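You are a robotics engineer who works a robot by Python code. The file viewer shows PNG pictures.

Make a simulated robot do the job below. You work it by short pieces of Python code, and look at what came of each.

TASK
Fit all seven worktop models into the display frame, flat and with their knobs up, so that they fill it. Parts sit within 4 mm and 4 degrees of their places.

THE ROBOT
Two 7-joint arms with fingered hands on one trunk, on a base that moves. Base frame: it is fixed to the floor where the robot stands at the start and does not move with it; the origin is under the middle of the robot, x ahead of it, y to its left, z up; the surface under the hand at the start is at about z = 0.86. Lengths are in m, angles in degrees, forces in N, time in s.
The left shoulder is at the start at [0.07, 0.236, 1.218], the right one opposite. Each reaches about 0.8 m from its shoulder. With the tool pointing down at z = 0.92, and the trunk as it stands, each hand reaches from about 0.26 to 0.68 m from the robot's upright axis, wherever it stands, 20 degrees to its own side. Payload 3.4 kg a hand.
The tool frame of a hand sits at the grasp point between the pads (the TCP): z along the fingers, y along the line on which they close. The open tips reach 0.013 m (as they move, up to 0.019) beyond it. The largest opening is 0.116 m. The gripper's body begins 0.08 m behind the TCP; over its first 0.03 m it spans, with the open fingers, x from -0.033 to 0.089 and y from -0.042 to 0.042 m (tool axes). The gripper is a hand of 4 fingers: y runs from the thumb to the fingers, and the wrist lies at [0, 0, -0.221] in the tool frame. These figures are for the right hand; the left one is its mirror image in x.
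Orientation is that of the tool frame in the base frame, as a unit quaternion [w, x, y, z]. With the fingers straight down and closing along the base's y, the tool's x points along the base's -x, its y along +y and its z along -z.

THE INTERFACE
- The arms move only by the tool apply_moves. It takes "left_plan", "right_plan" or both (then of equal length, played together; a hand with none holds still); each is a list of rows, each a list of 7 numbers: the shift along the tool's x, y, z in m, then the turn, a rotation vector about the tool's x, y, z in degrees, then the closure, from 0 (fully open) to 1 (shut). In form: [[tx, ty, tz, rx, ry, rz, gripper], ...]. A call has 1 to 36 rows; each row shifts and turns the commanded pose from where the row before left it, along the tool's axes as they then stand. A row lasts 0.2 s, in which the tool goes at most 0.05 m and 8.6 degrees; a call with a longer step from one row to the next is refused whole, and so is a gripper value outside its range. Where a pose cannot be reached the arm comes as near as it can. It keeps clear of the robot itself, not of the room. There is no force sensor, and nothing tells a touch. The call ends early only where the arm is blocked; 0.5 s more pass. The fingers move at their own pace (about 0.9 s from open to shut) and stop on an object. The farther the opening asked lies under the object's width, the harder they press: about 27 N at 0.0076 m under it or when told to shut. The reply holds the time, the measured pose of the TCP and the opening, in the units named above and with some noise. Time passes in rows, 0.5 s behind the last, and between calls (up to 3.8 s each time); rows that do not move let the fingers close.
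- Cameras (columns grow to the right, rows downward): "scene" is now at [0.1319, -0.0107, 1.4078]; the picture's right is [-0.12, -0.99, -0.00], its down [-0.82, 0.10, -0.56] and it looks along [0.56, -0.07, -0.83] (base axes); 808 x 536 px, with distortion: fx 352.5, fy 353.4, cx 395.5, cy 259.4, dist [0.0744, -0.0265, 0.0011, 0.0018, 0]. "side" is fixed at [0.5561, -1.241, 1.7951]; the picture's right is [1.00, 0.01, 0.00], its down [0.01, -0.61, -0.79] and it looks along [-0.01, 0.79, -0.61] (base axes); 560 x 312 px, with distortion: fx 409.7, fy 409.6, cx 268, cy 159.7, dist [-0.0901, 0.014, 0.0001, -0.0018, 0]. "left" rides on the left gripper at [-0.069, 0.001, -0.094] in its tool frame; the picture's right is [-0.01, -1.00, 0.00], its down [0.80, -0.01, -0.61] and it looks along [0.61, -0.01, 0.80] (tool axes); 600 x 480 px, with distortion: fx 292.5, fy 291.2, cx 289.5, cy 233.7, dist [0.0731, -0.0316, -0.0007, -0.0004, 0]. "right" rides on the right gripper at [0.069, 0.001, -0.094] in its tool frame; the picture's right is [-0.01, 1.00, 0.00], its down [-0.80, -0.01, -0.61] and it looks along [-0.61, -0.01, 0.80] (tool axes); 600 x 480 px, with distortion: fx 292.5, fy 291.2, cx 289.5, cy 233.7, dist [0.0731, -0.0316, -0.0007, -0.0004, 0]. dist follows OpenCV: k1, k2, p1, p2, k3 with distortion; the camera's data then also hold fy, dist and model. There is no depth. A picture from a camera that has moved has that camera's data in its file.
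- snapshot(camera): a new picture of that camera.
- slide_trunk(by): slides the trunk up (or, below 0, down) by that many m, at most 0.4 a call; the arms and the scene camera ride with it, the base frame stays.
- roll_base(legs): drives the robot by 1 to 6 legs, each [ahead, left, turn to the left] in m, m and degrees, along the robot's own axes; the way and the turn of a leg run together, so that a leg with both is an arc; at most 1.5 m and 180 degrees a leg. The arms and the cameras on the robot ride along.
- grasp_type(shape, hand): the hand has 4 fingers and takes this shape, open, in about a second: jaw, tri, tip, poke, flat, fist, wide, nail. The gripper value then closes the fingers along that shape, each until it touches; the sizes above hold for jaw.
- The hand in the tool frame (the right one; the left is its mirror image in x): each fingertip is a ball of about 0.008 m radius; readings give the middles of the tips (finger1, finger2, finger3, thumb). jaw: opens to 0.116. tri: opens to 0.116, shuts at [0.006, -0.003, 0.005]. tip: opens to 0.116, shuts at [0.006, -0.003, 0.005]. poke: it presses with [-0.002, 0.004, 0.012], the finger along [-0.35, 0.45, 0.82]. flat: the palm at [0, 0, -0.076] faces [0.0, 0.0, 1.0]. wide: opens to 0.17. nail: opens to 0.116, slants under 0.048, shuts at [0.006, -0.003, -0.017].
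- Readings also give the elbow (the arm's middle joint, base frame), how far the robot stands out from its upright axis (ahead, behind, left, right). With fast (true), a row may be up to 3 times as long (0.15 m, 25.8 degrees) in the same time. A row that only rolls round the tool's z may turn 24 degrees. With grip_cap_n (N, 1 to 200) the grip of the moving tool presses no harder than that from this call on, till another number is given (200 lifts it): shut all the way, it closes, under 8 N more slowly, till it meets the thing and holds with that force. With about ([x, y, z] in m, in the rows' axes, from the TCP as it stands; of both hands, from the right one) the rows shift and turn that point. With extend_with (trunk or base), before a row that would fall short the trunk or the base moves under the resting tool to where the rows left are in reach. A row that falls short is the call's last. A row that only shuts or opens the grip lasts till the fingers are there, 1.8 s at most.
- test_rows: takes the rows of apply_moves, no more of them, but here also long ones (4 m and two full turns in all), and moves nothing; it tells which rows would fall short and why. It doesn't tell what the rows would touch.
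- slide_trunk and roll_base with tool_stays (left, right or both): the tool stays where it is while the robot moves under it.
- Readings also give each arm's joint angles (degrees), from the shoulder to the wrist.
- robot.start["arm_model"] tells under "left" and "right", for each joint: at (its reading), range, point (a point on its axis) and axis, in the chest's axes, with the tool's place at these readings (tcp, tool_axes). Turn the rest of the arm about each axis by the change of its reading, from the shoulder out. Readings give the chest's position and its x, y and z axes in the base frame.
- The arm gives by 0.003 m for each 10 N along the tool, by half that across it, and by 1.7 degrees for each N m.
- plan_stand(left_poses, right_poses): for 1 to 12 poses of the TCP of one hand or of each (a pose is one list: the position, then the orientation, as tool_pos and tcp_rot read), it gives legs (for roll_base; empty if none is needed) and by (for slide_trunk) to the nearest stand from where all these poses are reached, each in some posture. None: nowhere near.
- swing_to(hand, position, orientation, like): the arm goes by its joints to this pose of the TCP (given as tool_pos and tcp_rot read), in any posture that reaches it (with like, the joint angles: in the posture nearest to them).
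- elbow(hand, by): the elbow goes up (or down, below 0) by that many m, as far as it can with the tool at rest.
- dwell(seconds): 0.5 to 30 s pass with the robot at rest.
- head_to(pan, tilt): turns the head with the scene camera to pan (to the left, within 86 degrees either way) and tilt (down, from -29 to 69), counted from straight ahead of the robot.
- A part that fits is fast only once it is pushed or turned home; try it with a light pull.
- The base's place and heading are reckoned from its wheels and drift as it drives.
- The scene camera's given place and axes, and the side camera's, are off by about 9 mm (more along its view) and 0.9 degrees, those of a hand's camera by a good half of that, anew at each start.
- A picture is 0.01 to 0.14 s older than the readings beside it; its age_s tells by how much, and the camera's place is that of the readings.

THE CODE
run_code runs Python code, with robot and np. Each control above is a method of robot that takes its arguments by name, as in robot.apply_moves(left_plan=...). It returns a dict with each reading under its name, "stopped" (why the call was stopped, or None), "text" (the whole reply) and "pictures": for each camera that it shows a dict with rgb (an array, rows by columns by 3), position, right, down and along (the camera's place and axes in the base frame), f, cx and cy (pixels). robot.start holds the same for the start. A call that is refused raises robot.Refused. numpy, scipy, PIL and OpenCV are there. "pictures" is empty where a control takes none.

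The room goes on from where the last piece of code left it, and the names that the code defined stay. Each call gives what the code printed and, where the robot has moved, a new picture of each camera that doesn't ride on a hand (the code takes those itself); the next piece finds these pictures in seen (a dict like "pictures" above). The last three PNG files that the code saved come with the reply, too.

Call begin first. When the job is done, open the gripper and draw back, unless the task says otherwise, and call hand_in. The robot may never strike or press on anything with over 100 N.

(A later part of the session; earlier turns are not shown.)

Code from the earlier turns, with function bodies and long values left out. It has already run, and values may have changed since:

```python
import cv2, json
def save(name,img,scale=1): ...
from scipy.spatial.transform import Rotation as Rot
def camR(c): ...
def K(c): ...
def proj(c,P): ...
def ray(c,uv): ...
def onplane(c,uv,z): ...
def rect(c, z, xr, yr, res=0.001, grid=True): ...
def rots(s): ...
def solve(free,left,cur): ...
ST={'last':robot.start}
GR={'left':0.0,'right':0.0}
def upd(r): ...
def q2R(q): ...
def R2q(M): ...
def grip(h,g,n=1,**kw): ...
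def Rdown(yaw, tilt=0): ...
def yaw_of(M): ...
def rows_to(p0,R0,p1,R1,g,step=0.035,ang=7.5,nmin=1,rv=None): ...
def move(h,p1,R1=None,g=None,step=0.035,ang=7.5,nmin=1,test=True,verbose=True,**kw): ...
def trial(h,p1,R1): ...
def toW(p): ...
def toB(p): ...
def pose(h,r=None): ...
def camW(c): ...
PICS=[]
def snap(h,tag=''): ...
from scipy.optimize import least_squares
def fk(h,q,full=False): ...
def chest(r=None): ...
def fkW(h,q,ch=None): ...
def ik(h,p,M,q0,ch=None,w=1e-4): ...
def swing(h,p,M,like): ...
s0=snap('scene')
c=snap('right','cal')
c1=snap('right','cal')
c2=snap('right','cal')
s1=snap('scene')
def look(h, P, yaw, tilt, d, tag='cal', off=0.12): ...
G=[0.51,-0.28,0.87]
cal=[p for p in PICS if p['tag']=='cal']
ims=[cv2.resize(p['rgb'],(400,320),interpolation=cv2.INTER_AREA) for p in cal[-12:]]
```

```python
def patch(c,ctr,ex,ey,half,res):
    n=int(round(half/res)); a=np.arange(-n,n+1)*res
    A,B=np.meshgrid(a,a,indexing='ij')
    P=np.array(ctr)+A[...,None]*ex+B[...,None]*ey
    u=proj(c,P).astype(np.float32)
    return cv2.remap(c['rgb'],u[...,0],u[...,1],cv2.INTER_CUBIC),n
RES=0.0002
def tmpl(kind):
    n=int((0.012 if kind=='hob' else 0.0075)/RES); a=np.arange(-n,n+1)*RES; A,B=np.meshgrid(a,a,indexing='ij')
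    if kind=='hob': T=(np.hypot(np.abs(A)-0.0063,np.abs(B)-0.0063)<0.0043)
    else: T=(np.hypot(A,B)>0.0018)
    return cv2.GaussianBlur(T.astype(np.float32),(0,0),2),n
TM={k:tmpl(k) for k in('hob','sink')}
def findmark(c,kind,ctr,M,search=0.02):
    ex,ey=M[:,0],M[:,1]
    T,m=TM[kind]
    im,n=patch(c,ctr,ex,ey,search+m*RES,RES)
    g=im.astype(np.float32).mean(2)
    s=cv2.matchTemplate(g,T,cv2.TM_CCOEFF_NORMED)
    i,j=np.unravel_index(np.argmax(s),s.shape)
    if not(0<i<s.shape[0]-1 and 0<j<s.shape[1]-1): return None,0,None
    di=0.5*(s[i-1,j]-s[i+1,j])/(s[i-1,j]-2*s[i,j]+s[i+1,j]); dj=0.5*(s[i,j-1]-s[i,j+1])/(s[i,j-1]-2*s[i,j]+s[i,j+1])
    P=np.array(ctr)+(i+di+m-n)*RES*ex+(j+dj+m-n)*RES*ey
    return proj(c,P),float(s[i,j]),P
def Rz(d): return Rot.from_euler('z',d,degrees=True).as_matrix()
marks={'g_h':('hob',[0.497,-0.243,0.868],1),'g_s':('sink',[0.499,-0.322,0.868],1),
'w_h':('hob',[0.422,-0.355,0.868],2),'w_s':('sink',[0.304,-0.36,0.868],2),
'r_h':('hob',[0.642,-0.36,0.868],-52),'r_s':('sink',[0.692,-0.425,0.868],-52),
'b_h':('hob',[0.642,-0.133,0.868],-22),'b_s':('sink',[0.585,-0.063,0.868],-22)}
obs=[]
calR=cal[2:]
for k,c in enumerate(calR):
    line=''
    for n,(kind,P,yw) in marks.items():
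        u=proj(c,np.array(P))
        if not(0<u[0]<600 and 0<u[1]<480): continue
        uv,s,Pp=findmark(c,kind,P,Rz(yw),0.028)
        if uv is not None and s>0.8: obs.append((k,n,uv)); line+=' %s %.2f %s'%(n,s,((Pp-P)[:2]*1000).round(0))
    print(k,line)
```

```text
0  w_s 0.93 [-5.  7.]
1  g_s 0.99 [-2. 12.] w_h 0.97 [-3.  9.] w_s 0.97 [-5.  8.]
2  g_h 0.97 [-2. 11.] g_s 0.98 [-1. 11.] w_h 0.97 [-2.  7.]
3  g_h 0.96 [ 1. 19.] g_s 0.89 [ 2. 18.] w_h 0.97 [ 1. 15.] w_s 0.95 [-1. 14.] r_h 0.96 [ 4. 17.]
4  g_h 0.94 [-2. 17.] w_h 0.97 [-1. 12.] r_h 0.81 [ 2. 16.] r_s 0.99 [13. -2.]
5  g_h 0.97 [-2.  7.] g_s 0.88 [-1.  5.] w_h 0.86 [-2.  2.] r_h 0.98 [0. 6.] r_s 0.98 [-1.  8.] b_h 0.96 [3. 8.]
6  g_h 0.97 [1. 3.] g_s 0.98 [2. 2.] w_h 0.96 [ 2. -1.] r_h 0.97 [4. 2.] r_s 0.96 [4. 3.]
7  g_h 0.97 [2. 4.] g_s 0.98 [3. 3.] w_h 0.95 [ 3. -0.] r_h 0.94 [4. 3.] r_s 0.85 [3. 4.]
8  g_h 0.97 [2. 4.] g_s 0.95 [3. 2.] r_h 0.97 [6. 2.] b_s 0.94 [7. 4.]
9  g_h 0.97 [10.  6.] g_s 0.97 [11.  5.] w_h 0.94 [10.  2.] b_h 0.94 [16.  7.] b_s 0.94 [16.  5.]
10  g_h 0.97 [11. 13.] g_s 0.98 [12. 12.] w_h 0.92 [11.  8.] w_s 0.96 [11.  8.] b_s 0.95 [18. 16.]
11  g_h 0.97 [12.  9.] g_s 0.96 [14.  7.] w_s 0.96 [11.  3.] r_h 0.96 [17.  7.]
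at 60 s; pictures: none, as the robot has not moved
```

```python
def corr(c,d,e=None):
    # d: mount correction in camera axes (3 shift, 3 rotvec); e: world-side pose noise about the camera point
    c2=dict(c); Rw=camR(c).T
    p=c['position']+Rw@d[:3]; Rn=Rw@Rot.from_rotvec(d[3:6]).as_matrix()
    if e is not None: p=p+e[:3]; Rn=Rot.from_rotvec(e[3:]).as_matrix()@Rn
    c2['position']=p; c2['right'],c2['down'],c2['along']=Rn.T
    return c2
def BA(pics,obs,marks,sp=0.0006,sr=0.002):
    names=sorted({o[1] for o in obs}); N=len(pics)
    x0=np.r_[np.zeros(6),0.868,np.concatenate([marks[n][1][:2] for n in names]),np.zeros(6*N)]
    def f(x):
        d=x[:6]; z=x[6]; P=x[7:7+2*len(names)].reshape(-1,2); E=x[7+2*len(names):].reshape(-1,6)
        cs=[corr(pics[k],d,E[k]) for k in range(N)]
        r=[(proj(cs[k],np.r_[P[names.index(n)],z])-uv)/0.3 for k,n,uv in obs]
        return np.r_[np.concatenate(r),(E[:,:3]/sp).ravel(),(E[:,3:]/sr).ravel(),d[:3]/0.005,d[3:]/0.01]
    s=least_squares(f,x0,loss='soft_l1',f_scale=2,x_scale=1e-3)
    x=s.x; cov=np.linalg.inv(s.jac.T@s.jac); sd=np.sqrt(np.diag(cov))
    print('d mm',(x[:3]*1000).round(2),'+-',(sd[:3]*1000).round(2),'deg',np.degrees(x[3:6]).round(2),'+-',np.degrees(sd[3:6]).round(2),'z',x[6].round(4),sd[6].round(4))
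    res=s.fun[:2*len(obs)].reshape(-1,2)*0.3
    print('px med',np.median(np.hypot(*res.T)).round(2),[(o[0],o[1],r.round(1)) for o,r in zip(obs,res) if np.hypot(*r)>0.8])
    E=x[7+2*len(names):].reshape(-1,6); print(np.c_[E[:,:3]*1000,np.degrees(E[:,3:])].round(2))
    P={n:np.r_[x[7+2*i:9+2*i],x[6]] for i,n in enumerate(names)}
    return x[:6],P,E
obs=[o for o in obs if not(o[0]==4 and o[1]=='r_s')]
dR,PM,E=BA(calR,obs,marks)
print(PM)
print(np.linalg.norm(PM['g_h']-PM['g_s']),np.linalg.norm(PM['w_h']-PM['w_s']),np.linalg.norm(PM['r_h']-PM['r_s']),np.linalg.norm(PM['b_h']-PM['b_s']))
```

```text
d mm [ 5.46  1.27 -0.62] +- [0.42 0.7  1.19] deg [-0.27  0.46  0.27] +- [0.08 0.11 0.16] z 0.87 0.0011
px med 0.08 []
[[ 0.2   0.11 -0.06  0.02 -0.02  0.01]
 [-0.25 -0.07 -0.12 -0.01  0.05 -0.03]
 [-0.47  0.86  0.19  0.04  0.08 -0.02]
 [ 0.23 -0.36 -0.3  -0.02 -0.07  0.05]
 [-0.05 -0.6  -0.63 -0.04 -0.   -0.04]
 [-0.63  0.47  0.69  0.01  0.03  0.05]
 [ 1.07  0.18  0.17  0.05 -0.07 -0.02]
 [ 0.3  -0.55  0.   -0.06 -0.03 -0.03]
 [ 0.2  -0.05 -0.09  0.02 -0.01 -0.  ]
 [-0.41 -0.12  0.32  0.02  0.03 -0.  ]
 [ 0.5  -0.1  -0.24 -0.04 -0.04  0.02]
 [-0.55  0.31  0.1   0.04  0.04 -0.02]]
{'b_h': array([ 0.65235474, -0.11971414,  0.86999418]), 'b_s': array([ 0.59575504, -0.04998782,  0.86999418]), 'g_h': array([ 0.50115386, -0.23191759,  0.86999418]), 'g_s': array([ 0.50427573, -0.3120234 ,  0.86999418]), 'r_h': array([ 0.64916489, -0.35022246,  0.86999418]), 'r_s': array([ 0.69813532, -0.41371539,  0.86999418]), 'w_h': array([ 0.42639464, -0.34814082,  0.86999418]), 'w_s': array([ 0.30619607, -0.35364884,  0.86999418])}
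0.0801666187903859 0.1203247058686039 0.08018388511735973 0.08980693993534668
at 60 s; pictures: none, as the robot has not moved
```

```python
CMD={}
def cmd(h):
    if h not in CMD: CMD[h]=pose(h)
    return CMD[h]
def move(h,p1,R1=None,g=None,step=0.035,ang=7.5,nmin=1,verbose=True,hold=0,**kw):
    p0,R0=cmd(h); p1=np.array(p1,float)
    if R1 is None: R1=R0
    if g is None: g=GR[h]
    rows=rows_to(p0,R0,p1,R1,g,step,ang,nmin)+[[0,0,0,0,0,0,g]]*hold
    GR[h]=g; CMD[h]=(p1,R1)
    for i in range(0,len(rows),36):
        r=upd(robot.apply_moves(**{h+'_plan':rows[i:i+36]},**kw))
        if r.get('stopped'): CMD.pop(h); break
    p,Rm=pose(h)
    if verbose: print(h,'at',p.round(4),'err mm',((p-p1)*1000).round(1),'deg',np.degrees(Rot.from_matrix(Rm@R1.T).as_rotvec()).round(2),'w',r[h+'_gripper_width'])
    if r.get('stopped'): raise RuntimeError(r['text'])
    return r
move('right',[0.44,-0.2,1.0],Rdown(20))
for P,yaw,tilt,d in [([0.37,-0.06,0.87],60,15,0.24),([0.38,0.0,0.87],0,22,0.28),([0.38,0.0,0.87],-90,22,0.28)]:
    look('right',P,yaw,tilt,d,'frame')
move('right',[0.42,-0.25,1.02],Rdown(-45))
print(ST['last']['stands out'])
fr=[p for p in PICS if p['tag']=='frame']
save('a.png',np.hstack([p['rgb'] for p in fr]))
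```

```text
right at [ 0.4415 -0.1978  0.9994] err mm [ 1.5  2.2 -0.6] deg [ 0.12  0.11 -0.36] w 0.1155
right at [ 0.3625 -0.0786  0.9953] err mm [2.4 0.6 2.6] deg [ 0.11 -0.16 -0.07] w 0.1155
   j [90.1, 26.0, -91.6, 110.6, 95.7, -101.9, -64.7]
right at [3.6900e-01 2.0000e-04 1.0348e+00] err mm [1.2 1.2 0.8] deg [ 0.29  0.34 -0.1 ] w 0.1155
   j [89.5, 16.8, -87.1, 91.5, 111.4, -98.1, -13.3]
right at [0.3809 0.0128 1.0349] err mm [1.9 0.6 0.9] deg [ 0.04  0.09 -0.59] w 0.1155
   j [91.7, 35.1, -90.3, 118.0, 94.2, -67.9, 82.6]
right at [ 0.4185 -0.2491  1.0229] err mm [-1.5  0.9  2.9] deg [ 0.25 -0.03 -0.2 ] w 0.1155
[0.542, 0.263, 0.534, 0.539]
at 74 s; pictures: scene, side, a.png
```

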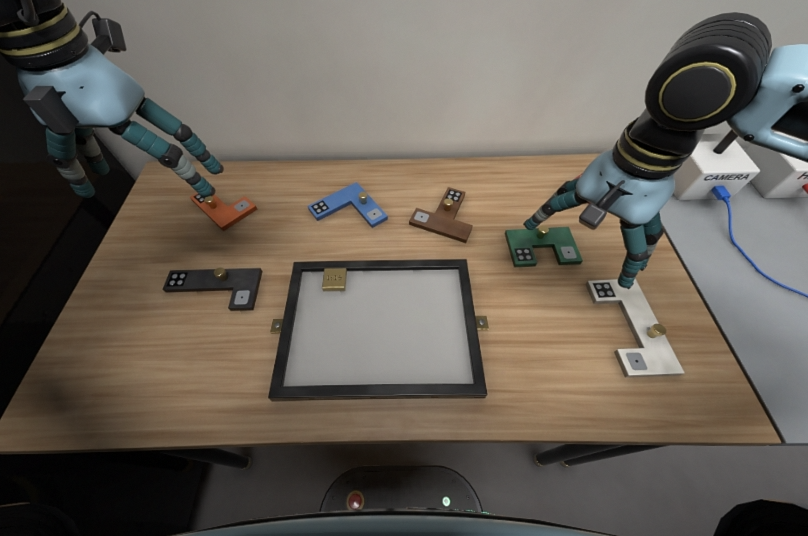

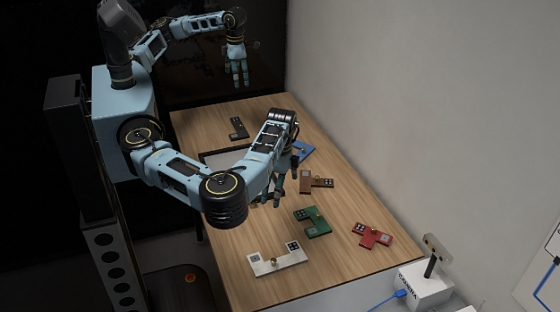

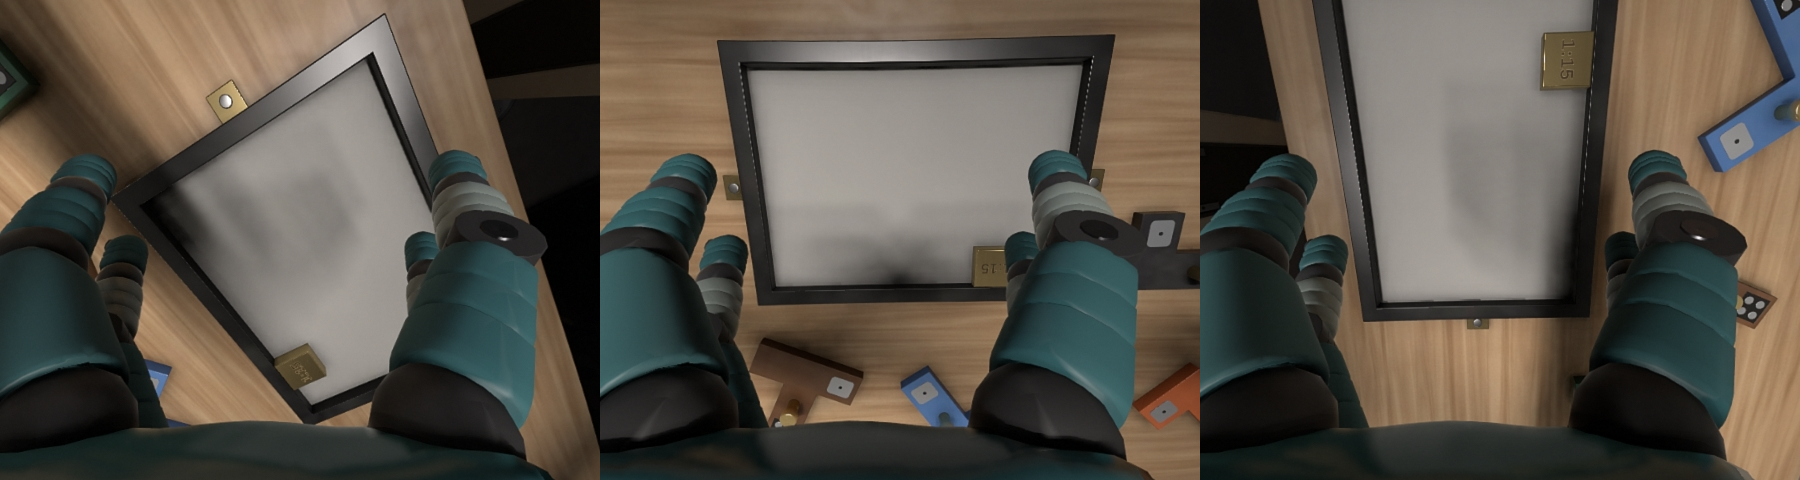

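```python
move('left',[0.47,0.26,1.02],Rdown(0))
G=[0.46,0.28,0.87]
for yaw,tilt,d in [(0,0,0.23),(0,-22,0.25),(-60,0,0.23),(-90,-20,0.24),(-120,0,0.23),(-90,15,0.27),(45,-15,0.25),(90,0,0.23),(125,-15,0.24)]:
    look('left',G,yaw,tilt,d,'calL')
calL=[p for p in PICS if p['tag']=='calL']
ims=[cv2.resize(p['rgb'],(400,320),interpolation=cv2.INTER_AREA) for p in calL]
save('a.png',np.vstack([np.hstack(ims[i:i+3]) for i in (0,3,6)]))
```

```text
left at [0.4727 0.2574 1.0168] err mm [ 2.7 -2.6 -3.2] deg [ 0.02  0.11 -0.09] w 0.1158
left at [0.5083 0.2757 0.9746] err mm [ 0.8 -3.3  0.3] deg [-0.07  0.25 -0.09] w 0.1158
   j [85.8, 54.9, -88.8, 93.9, -92.6, 87.9, -51.0]
left at [0.4711 0.2778 1.0025] err mm [ 3.2 -1.2 -1.8] deg [-0.16 -0.11  0.02] w 0.1158
   j [85.3, 75.1, -87.2, 125.6, -109.3, 75.3, -37.0]
left at [0.4851 0.2356 0.9739] err mm [ 2.2 -2.8 -0.4] deg [-0.19  0.31  0.03] w 0.1158
   j [87.0, 53.8, -90.8, 101.2, -92.1, 87.0, -102.3]
left at [0.4618 0.2659 0.9914] err mm [ 2.8 -3.3 -2.7] deg [-0.3  -0.03  0.02] w 0.1158
   j [81.7, 70.6, -83.9, 104.0, -76.0, 78.0, -148.5]
left at [0.437 0.237 0.972] err mm [ 1.6 -2.4 -2.3] deg [-0.18 -0.19  0.07] w 0.1158
   j [87.7, 61.2, -91.9, 114.2, -92.7, 86.5, -156.7]
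left at [0.4612 0.1769 0.9854] err mm [ 2.2 -1.7 -1.2] deg [-0.12  0.06  0.36] w 0.1158
   j [90.4, 38.1, -93.7, 103.3, -96.8, 100.0, -114.8]
left at [0.4795 0.2941 1.0006] err mm [ 1.7 -2.3 -1.7] deg [-0.08 -0.06  0.1 ] w 0.1158
   j [83.6, 63.2, -84.3, 113.6, -107.8, 92.3, 5.0]
left at [0.4624 0.3247 0.9719] err mm [ 1.4 -2.8 -2.4] deg [-0.07  0.09  0.18] w 0.1158
   j [76.2, 68.3, -78.4, 105.0, -95.2, 90.1, 36.4]
left at [0.4489 0.2947 0.9907] err mm [ 0.4 -3.5 -2. ] deg [-0.17 -0.13  0.16] w 0.1158
   j [79.4, 55.7, -79.7, 102.1, -97.9, 107.2, 80.7]
at 98 s; pictures: scene, side, a.png
```

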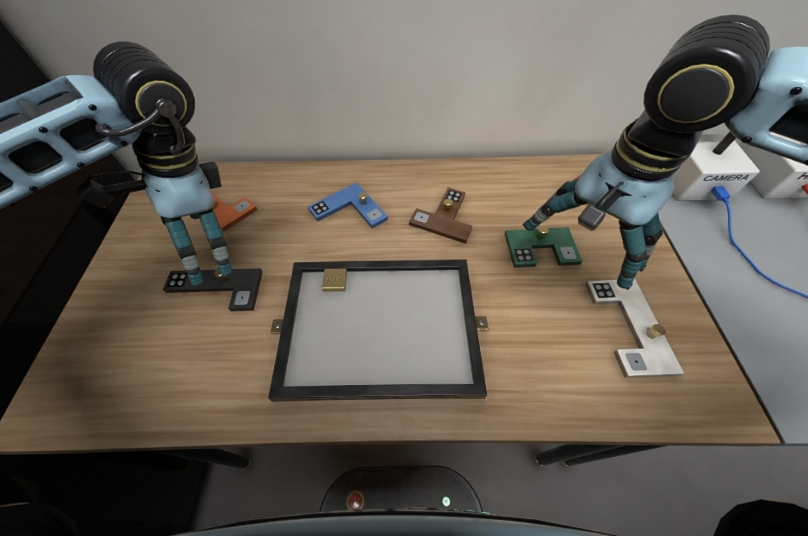

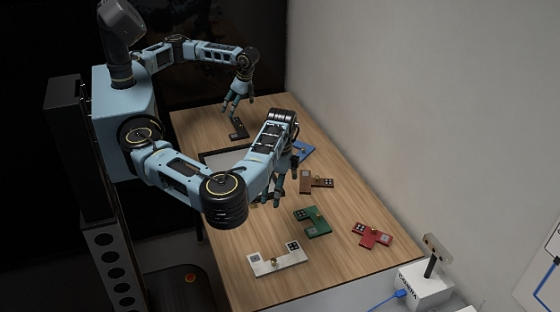

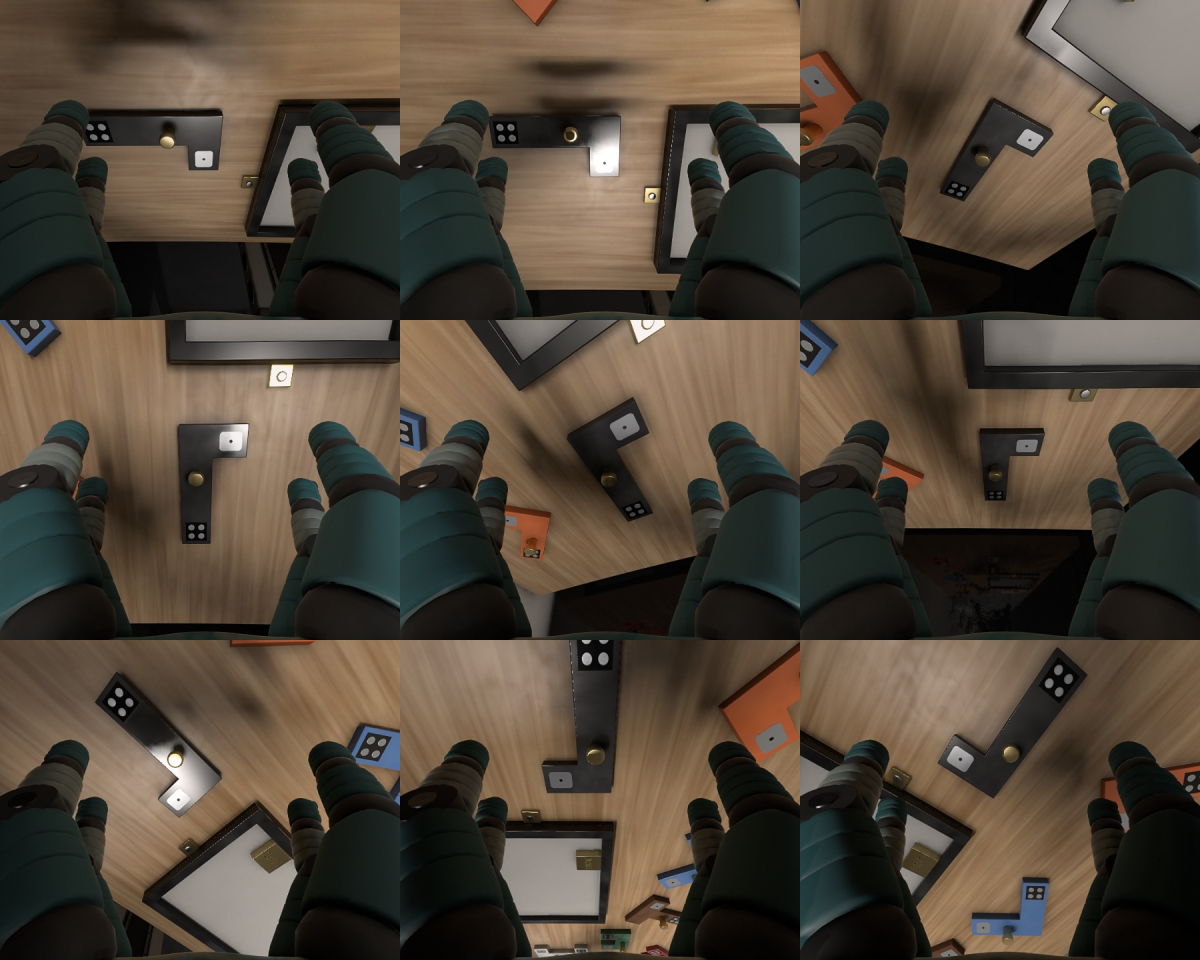

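```python
marksL={'k_h':('hob',[0.452,0.378,0.87],1),'k_s':('sink',[0.415,0.26,0.87],1),
'o_s':('sink',[0.618,0.308,0.87],-42),'u_h':('hob',[0.615,0.15,0.87],36),'u_s':('sink',[0.598,0.04,0.87],36)}
obsL=[]
for k,c in enumerate(calL):
    line=''
    for n,(kind,P,yw) in marksL.items():
        u=proj(c,np.array(P))
        if not(0<u[0]<600 and 0<u[1]<480): continue
        uv,s,Pp=findmark(c,kind,P,Rz(yw),0.02)
        if uv is not None and s>0.85: obsL.append((k,n,uv)); line+=' %s %.2f %s'%(n,s,((Pp-P)[:2]*1000).round(0))
    print(k,line)
dL,PL,E=BA(calL,obsL,marksL); print(PL, np.linalg.norm(PL['k_h']-PL['k_s']))
DC={'right':dR,'left':dL}
def cc(c): return corr(c,DC[c['cam']])
ims=[]
for c in (calR[4],calL[3]):
    h=c['cam']; p,M=pose(h,c['state']); im=cv2.resize(c['rgb'],None,fx=2,fy=2,interpolation=cv2.INTER_CUBIC); k=cc(c)
    for t in c['state'][h+'_fingertips']:
        P=p+M@np.array(t); d=P-k['position']; d/=np.linalg.norm(d); e1=np.cross(d,[0,0,1.]); e1/=np.linalg.norm(e1); e2=np.cross(d,e1)
        for a in np.arange(0,6.28,0.2):
            u=proj(k,P+0.008*(np.cos(a)*e1+np.sin(a)*e2))*2+0.5; cv2.circle(im,tuple(int(round(x)) for x in u),1,(255,255,0),-1)
    ims.append(im[200:620])
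save('a.png',np.vstack(ims))
```

```text
0  k_h 0.95 [8. 7.] k_s 0.97 [6. 1.]
1  k_h 0.94 [9. 6.] k_s 0.98 [7. 0.]
2  k_h 0.94 [5. 7.] k_s 0.97 [3. 2.] o_s 0.96 [16.  5.]
3  k_h 0.93 [3. 9.] k_s 0.85 [1. 3.]
4  k_h 0.94 [ 3. 11.] k_s 0.92 [1. 5.]
5  k_h 0.93 [2. 5.] k_s 0.98 [1. 2.]
6  k_h 0.94 [11.  9.] k_s 0.97 [9. 3.] u_h 0.88 [20. -2.]
7  k_s 0.99 [9. 5.] u_s 0.93 [16. -1.]
8  k_h 0.93 [ 9. 15.] k_s 0.91 [7. 8.] u_h 0.93 [17.  6.] u_s 0.98 [13.  2.]
d mm [-1.99  0.69  1.23] +- [1.13 1.03 4.24] deg [-0.32 -0.42  0.  ] +- [0.13 0.3  0.43] z 0.8719 0.0014
px med 0.06 []
[[ 0.28 -0.4   0.03 -0.05 -0.03  0.03]
 [-0.08  0.28  0.07  0.05  0.01  0.  ]
 [-0.31 -0.15 -0.12 -0.05  0.04  0.02]
 [ 0.16 -0.06 -0.01 -0.01 -0.02 -0.04]
 [ 0.    0.   -0.07 -0.01  0.   -0.03]
 [ 0.06  0.17  0.44  0.13 -0.01 -0.01]
 [-0.09  0.09 -0.17  0.02  0.    0.05]
 [-0.05  0.2  -0.09  0.01 -0.01 -0.04]
 [ 0.03 -0.14 -0.07 -0.01  0.01  0.04]]
{'k_h': array([0.45910895, 0.38744997, 0.87194289]), 'k_s': array([0.42019925, 0.26456525, 0.87194289]), 'o_s': array([0.6345668 , 0.31494244, 0.87194289]), 'u_h': array([0.62823445, 0.1523178 , 0.87194289]), 'u_s': array([0.60793735, 0.03860769, 0.87194289])} 0.12889770295473812
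at 98 s; pictures: a.png
```

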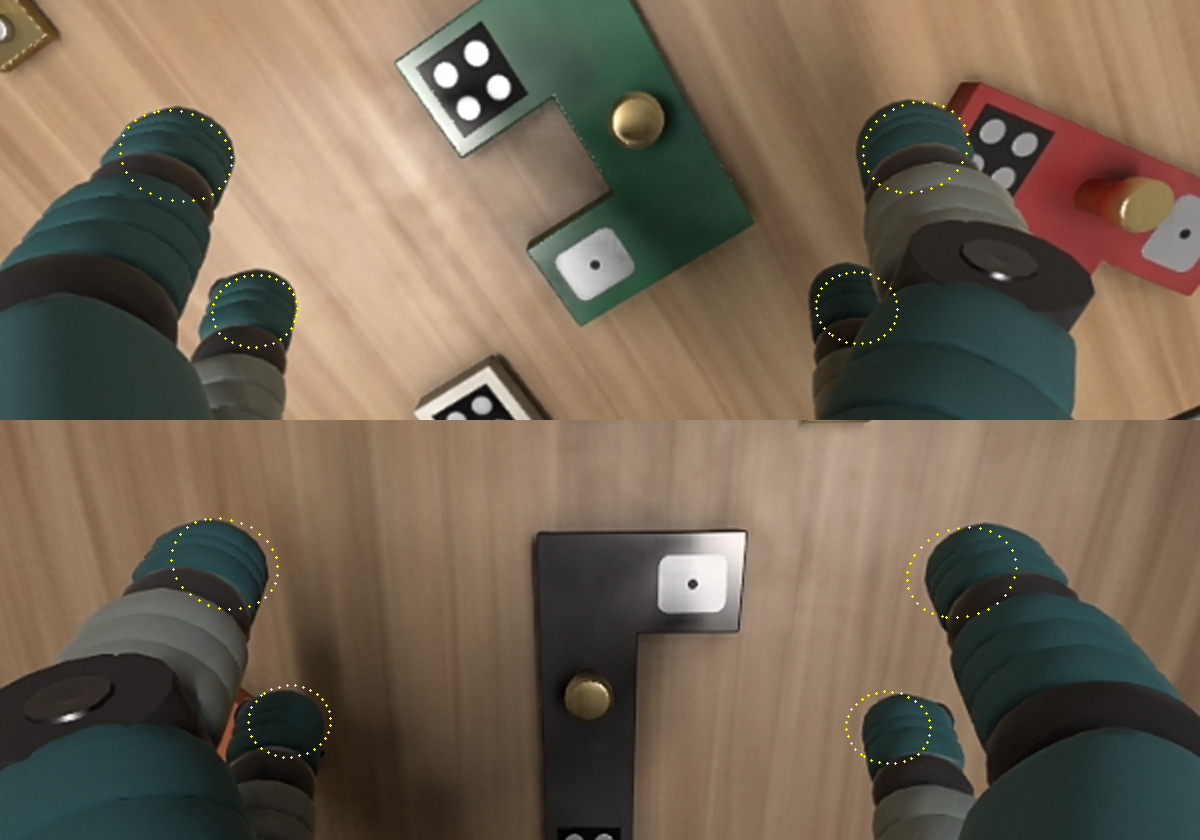

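```python
DIST={'g':0.08,'w':0.12,'r':0.08,'b':0.04*5**.5,'k':0.04*10**.5,'u':0.04*8**.5}
def BA2(pics,obs,marks,sp=0.0006,sr=0.0015,zprior=None):
    names=sorted({o[1] for o in obs}); N=len(pics)
    x0=np.r_[np.zeros(6),0.87,np.concatenate([marks[n][1][:2] for n in names]),np.zeros(6*N)]
    def f(x):
        d=x[:6]; z=x[6]; P=x[7:7+2*len(names)].reshape(-1,2); E=x[7+2*len(names):].reshape(-1,6)
        cs=[corr(pics[k],d,E[k]) for k in range(N)]
        r=[(proj(cs[k],np.r_[P[names.index(n)],z])-uv)/0.15 for k,n,uv in obs]
        ds=[(np.linalg.norm(P[names.index(a+'_h')]-P[names.index(a+'_s')])-v)/0.0001 for a,v in DIST.items() if a+'_h' in names and a+'_s' in names]
        return np.r_[np.concatenate(r),(E[:,:3]/sp).ravel(),(E[:,3:]/sr).ravel(),d[:3]/0.005,d[3:]/0.01,ds,[(z-zprior)/0.0007] if zprior else []]
    s=least_squares(f,x0,x_scale=1e-3)
    x=s.x; cov=np.linalg.inv(s.jac.T@s.jac); sd=np.sqrt(np.diag(cov))
    print('d mm',(x[:3]*1000).round(2),'+-',(sd[:3]*1000).round(2),'deg',np.degrees(x[3:6]).round(2),'+-',np.degrees(sd[3:6]).round(2),'z',x[6].round(4),sd[6].round(4))
    res=s.fun[:2*len(obs)].reshape(-1,2)*0.15
    print('px med',np.median(np.hypot(*res.T)).round(2),np.hypot(*res.T).max())
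    E=x[7+2*len(names):].reshape(-1,6); print('E rms',np.c_[E[:,:3]*1000,np.degrees(E[:,3:])].std(0).round(2))
    P={n:np.r_[x[7+2*i:9+2*i],x[6]] for i,n in enumerate(names)}
    return x[:6],P,E
dR,PM,ER=BA2(calR,obs,marks); dL,PL,EL=BA2(calL,obsL,marksL)
dL,PL,EL=BA2(calL,obsL,marksL,zprior=PM['g_h'][2])
DC={'right':dR,'left':dL}; ZT=PM['g_h'][2]
print(PM,PL)
ims=[]
for c in (calR[4],calL[3]):
    h=c['cam']; p,M=pose(h,c['state']); im=cv2.resize(c['rgb'],None,fx=2,fy=2,interpolation=cv2.INTER_CUBIC); k=cc(c)
    for t in c['state'][h+'_fingertips']:
        P=p+M@np.array(t); d=P-k['position']; d/=np.linalg.norm(d); e1=np.cross(d,[0,0,1.]); e1/=np.linalg.norm(e1); e2=np.cross(d,e1)
        for a in np.arange(0,6.28,0.2):
            u=proj(k,P+0.008*(np.cos(a)*e1+np.sin(a)*e2))*2+0.5; cv2.circle(im,tuple(int(round(x)) for x in u),1,(255,255,0),-1)
    ims.append(im[200:620])
save('a.png',np.vstack(ims))
ims=[rect(corr(calR[k],dR,ER[k]),ZT,(0.465,0.585),(-0.35,-0.19),0.0002,grid=False) for k in (4,8,11,6)]
save('b.png',np.vstack([np.hstack(ims[:2]),np.hstack(ims[2:])]))
```

```text
d mm [ 5.51  1.31 -0.28] +- [0.28 0.56 0.85] deg [-0.26  0.45  0.29] +- [0.04 0.08 0.12] z 0.8702 0.001
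px med 0.05 0.19797894831062793
E rms [0.58 0.48 0.4  0.02 0.03 0.03]
d mm [-2.    0.5   5.24] +- [0.86 0.73 1.06] deg [-0.29 -0.42  0.02] +- [0.07 0.24 0.36] z 0.8723 0.0012
px med 0.04 0.10554088358600813
E rms [0.23 0.26 0.3  0.04 0.02 0.04]
d mm [-2.15 -0.35  6.6 ] +- [0.85 0.48 0.6 ] deg [-0.3  -0.39 -0.03] +- [0.07 0.24 0.36] z 0.8707 0.0006
px med 0.05 0.12711942170631002
E rms [0.29 0.29 0.27 0.04 0.02 0.04]
{'b_h': array([ 0.652011  , -0.12007622,  0.87019956]), 'b_s': array([ 0.59556119, -0.05067491,  0.87019956]), 'g_h': array([ 0.50111943, -0.23205093,  0.87019956]), 'g_s': array([ 0.50420646, -0.31198356,  0.87019956]), 'r_h': array([ 0.64870682, -0.35014006,  0.87019956]), 'r_s': array([ 0.69757297, -0.41349031,  0.87019956]), 'w_h': array([ 0.42648002, -0.34799141,  0.87019956]), 'w_s': array([ 0.30659143, -0.35341366,  0.87019956])} {'k_h': array([0.45909278, 0.38546264, 0.87074965]), 'k_s': array([0.42100127, 0.26484729, 0.87074965]), 'o_s': array([0.6311904 , 0.31439798, 0.87074965]), 'u_h': array([0.62522391, 0.15493945, 0.87074965]), 'u_s': array([0.60529646, 0.04356172, 0.87074965])}
at 98 s; pictures: a.png, b.png
```

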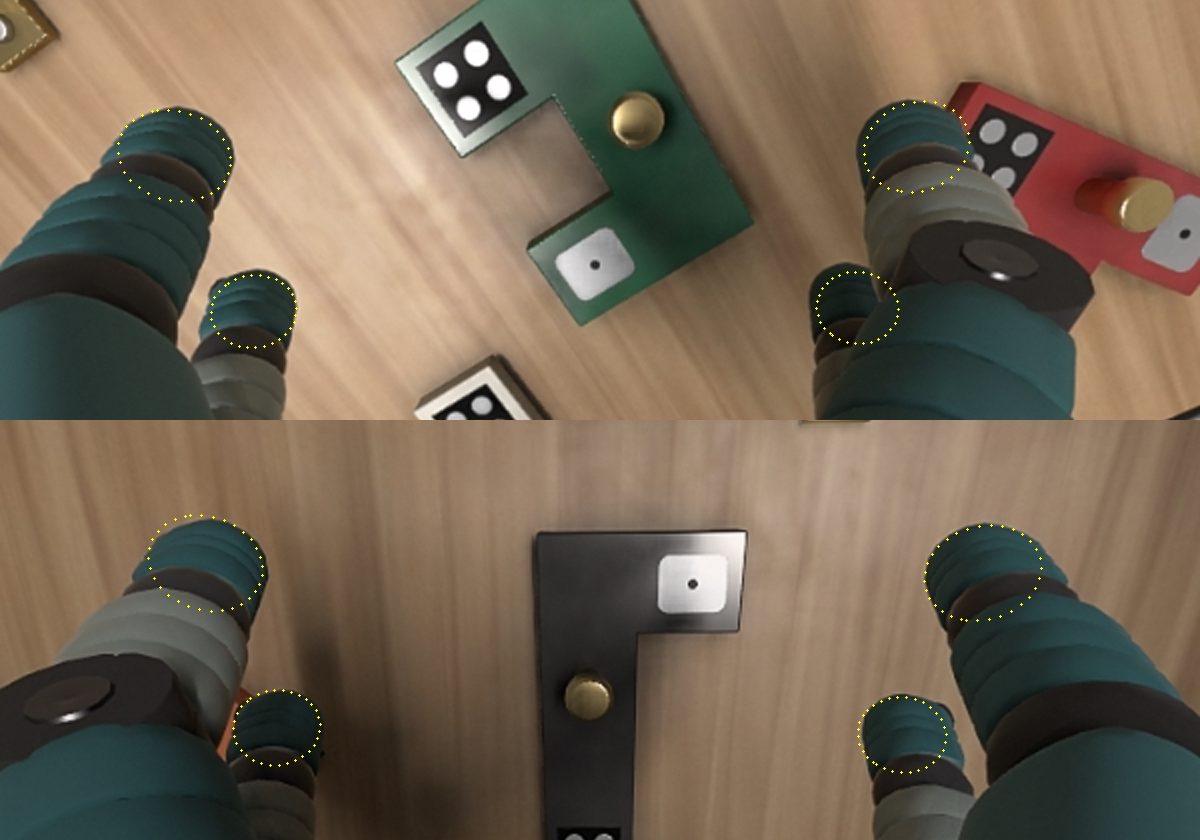

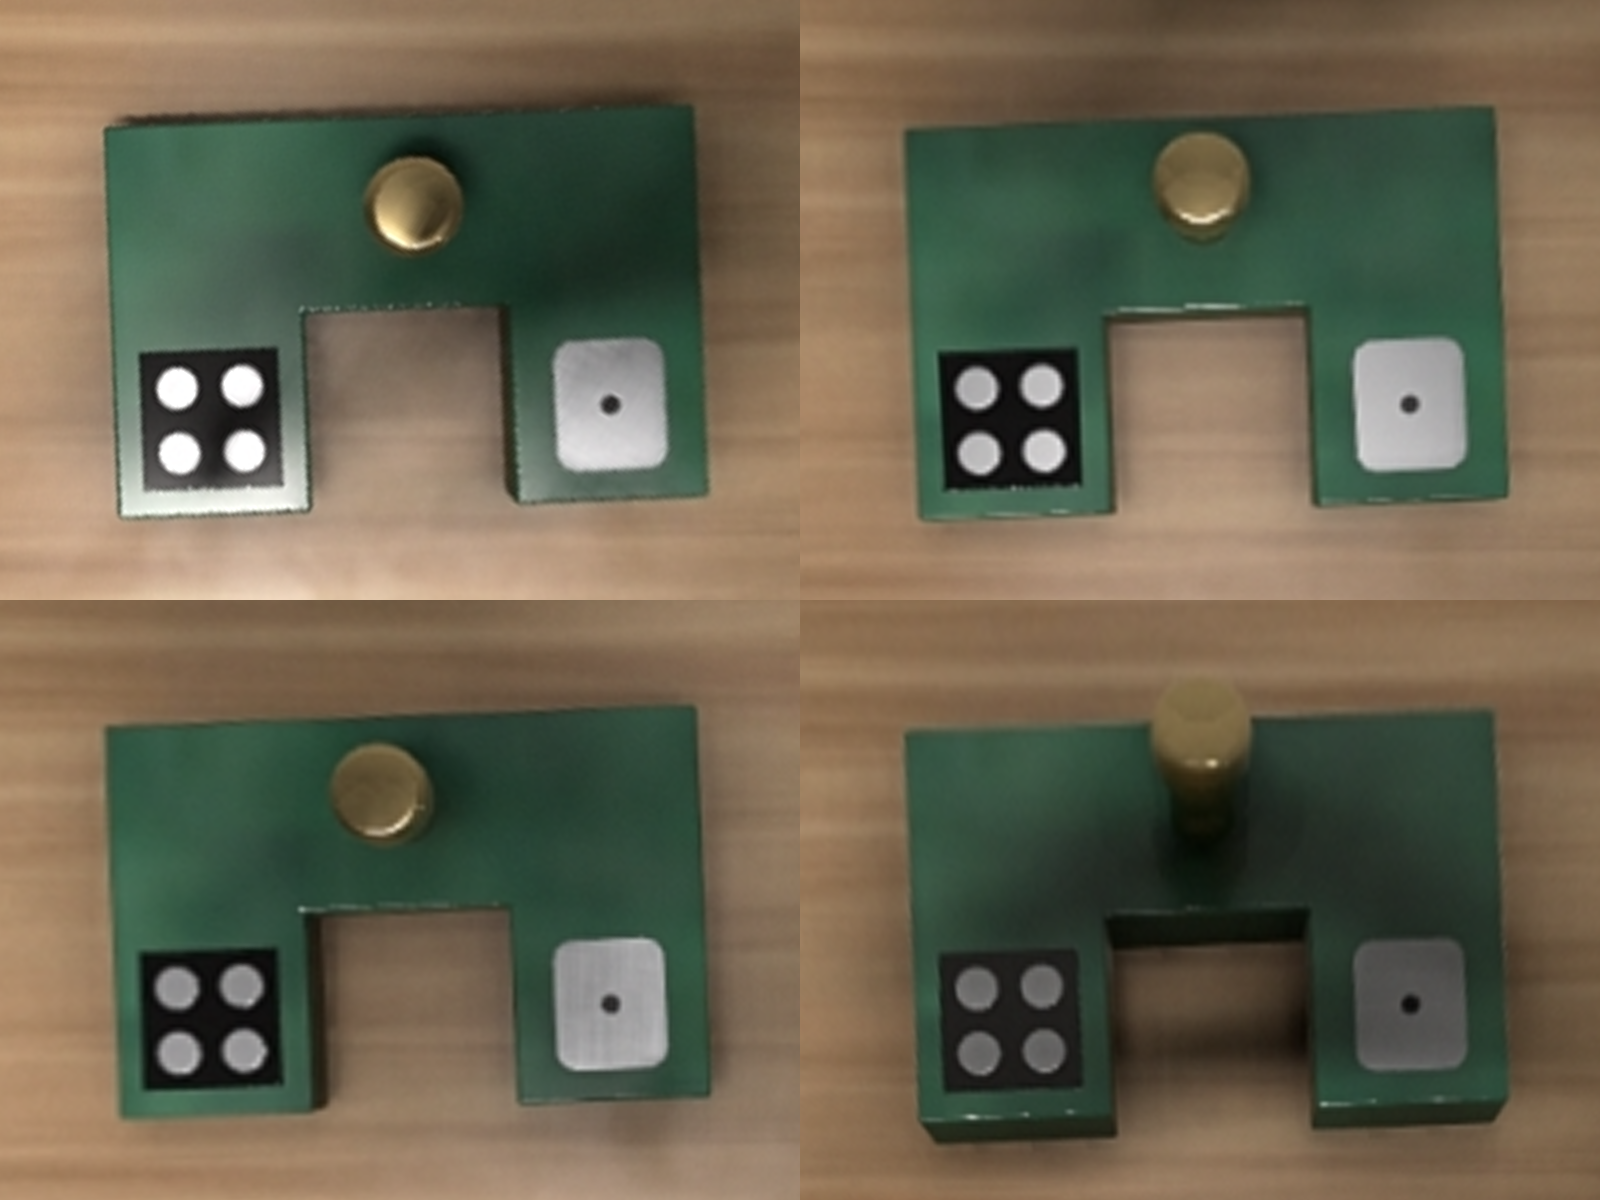

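```python
CELL=0.04
# piece frame: origin at the centre of cell (0,0); x = -row, y = -col
def cellxy(r,c): return np.array([-r*CELL,-c*CELL,0.])
MK={'black':((0,0),(1,3)),'orange':((1,0),(0,2)),'blue':((2,0),(0,2)),'brown':((0,1),(2,0)),'green':((1,0),(1,2)),'red':((2,0),(0,0)),'white':((0,0),(3,0))}
def from_marks(n,Ph,Ps):
    a,b=cellxy(*MK[n][0]),cellxy(*MK[n][1]); d0=b-a; d1=np.array(Ps)-Ph
    yaw=np.degrees(np.arctan2(d1[1],d1[0])-np.arctan2(d0[1],d0[0])); yaw=(yaw+180)%360-180
    return (np.array(Ph)+Ps)/2-Rz(yaw)@((a+b)/2),Rz(yaw)
PP={}
for n,a,src in [('green','g',PM),('white','w',PM),('red','r',PM),('brown','b',PM),('black','k',PL),('blue','u',PL)]:
    PP[n]=from_marks(n,src[a+'_h'],src[a+'_s']); print(n,PP[n][0].round(4),np.degrees(np.arctan2(PP[n][1][1,0],PP[n][1][0,0])).round(2))
def vview(c,P,half=0.025,res=0.000125):
    d=P-c['position']; d[2]=0; d/=np.linalg.norm(d); e=np.cross(d,[0,0,1.])
    im,n=patch(c,P+[0,0,0.01],np.array([0,0,-1.]),e,half,res); im=im.copy()
    for z in range(-10,35,5):
        r=int(n-(z-10)*0.001/res); cv2.line(im,(0,r),(15,r),(255,255,0),1); cv2.putText(im,str(z),(18,r+4),0,0.4,(255,255,0),1)
    for y in range(-15,20,5):
        r=int(n+y*0.001/res); cv2.line(im,(r,0),(r,12),(255,255,0),1)
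    return im
Kg=PP['green'][0]+PP['green'][1]@cellxy(0,1)
ims=[vview(corr(calR[k],dR,ER[k]),Kg) for k in (1,2,6,7)]
Kw=PP['white'][0]+PP['white'][1]@cellxy(2,1)
ims+=[vview(corr(calR[k],dR,ER[k]),Kw) for k in (0,1,3,4)]
save('a.png',np.vstack([np.hstack(ims[:4]),np.hstack(ims[4:])]))
save('b.png',rect(cc(fr[1]),ZT,(0.23,0.51),(-0.17,0.22),0.00025))
```

```text
green [ 0.5411 -0.2305  0.8702] 2.21
white [ 0.4265 -0.348   0.8702] 2.59
red [ 0.6976 -0.4135  0.8702] -52.35
brown [ 0.6685 -0.0836  0.8702] -24.31
black [0.4591 0.3855 0.8707] 0.91
blue [0.6709 0.0893 0.8707] -55.14
at 98 s; pictures: a.png, b.png
```

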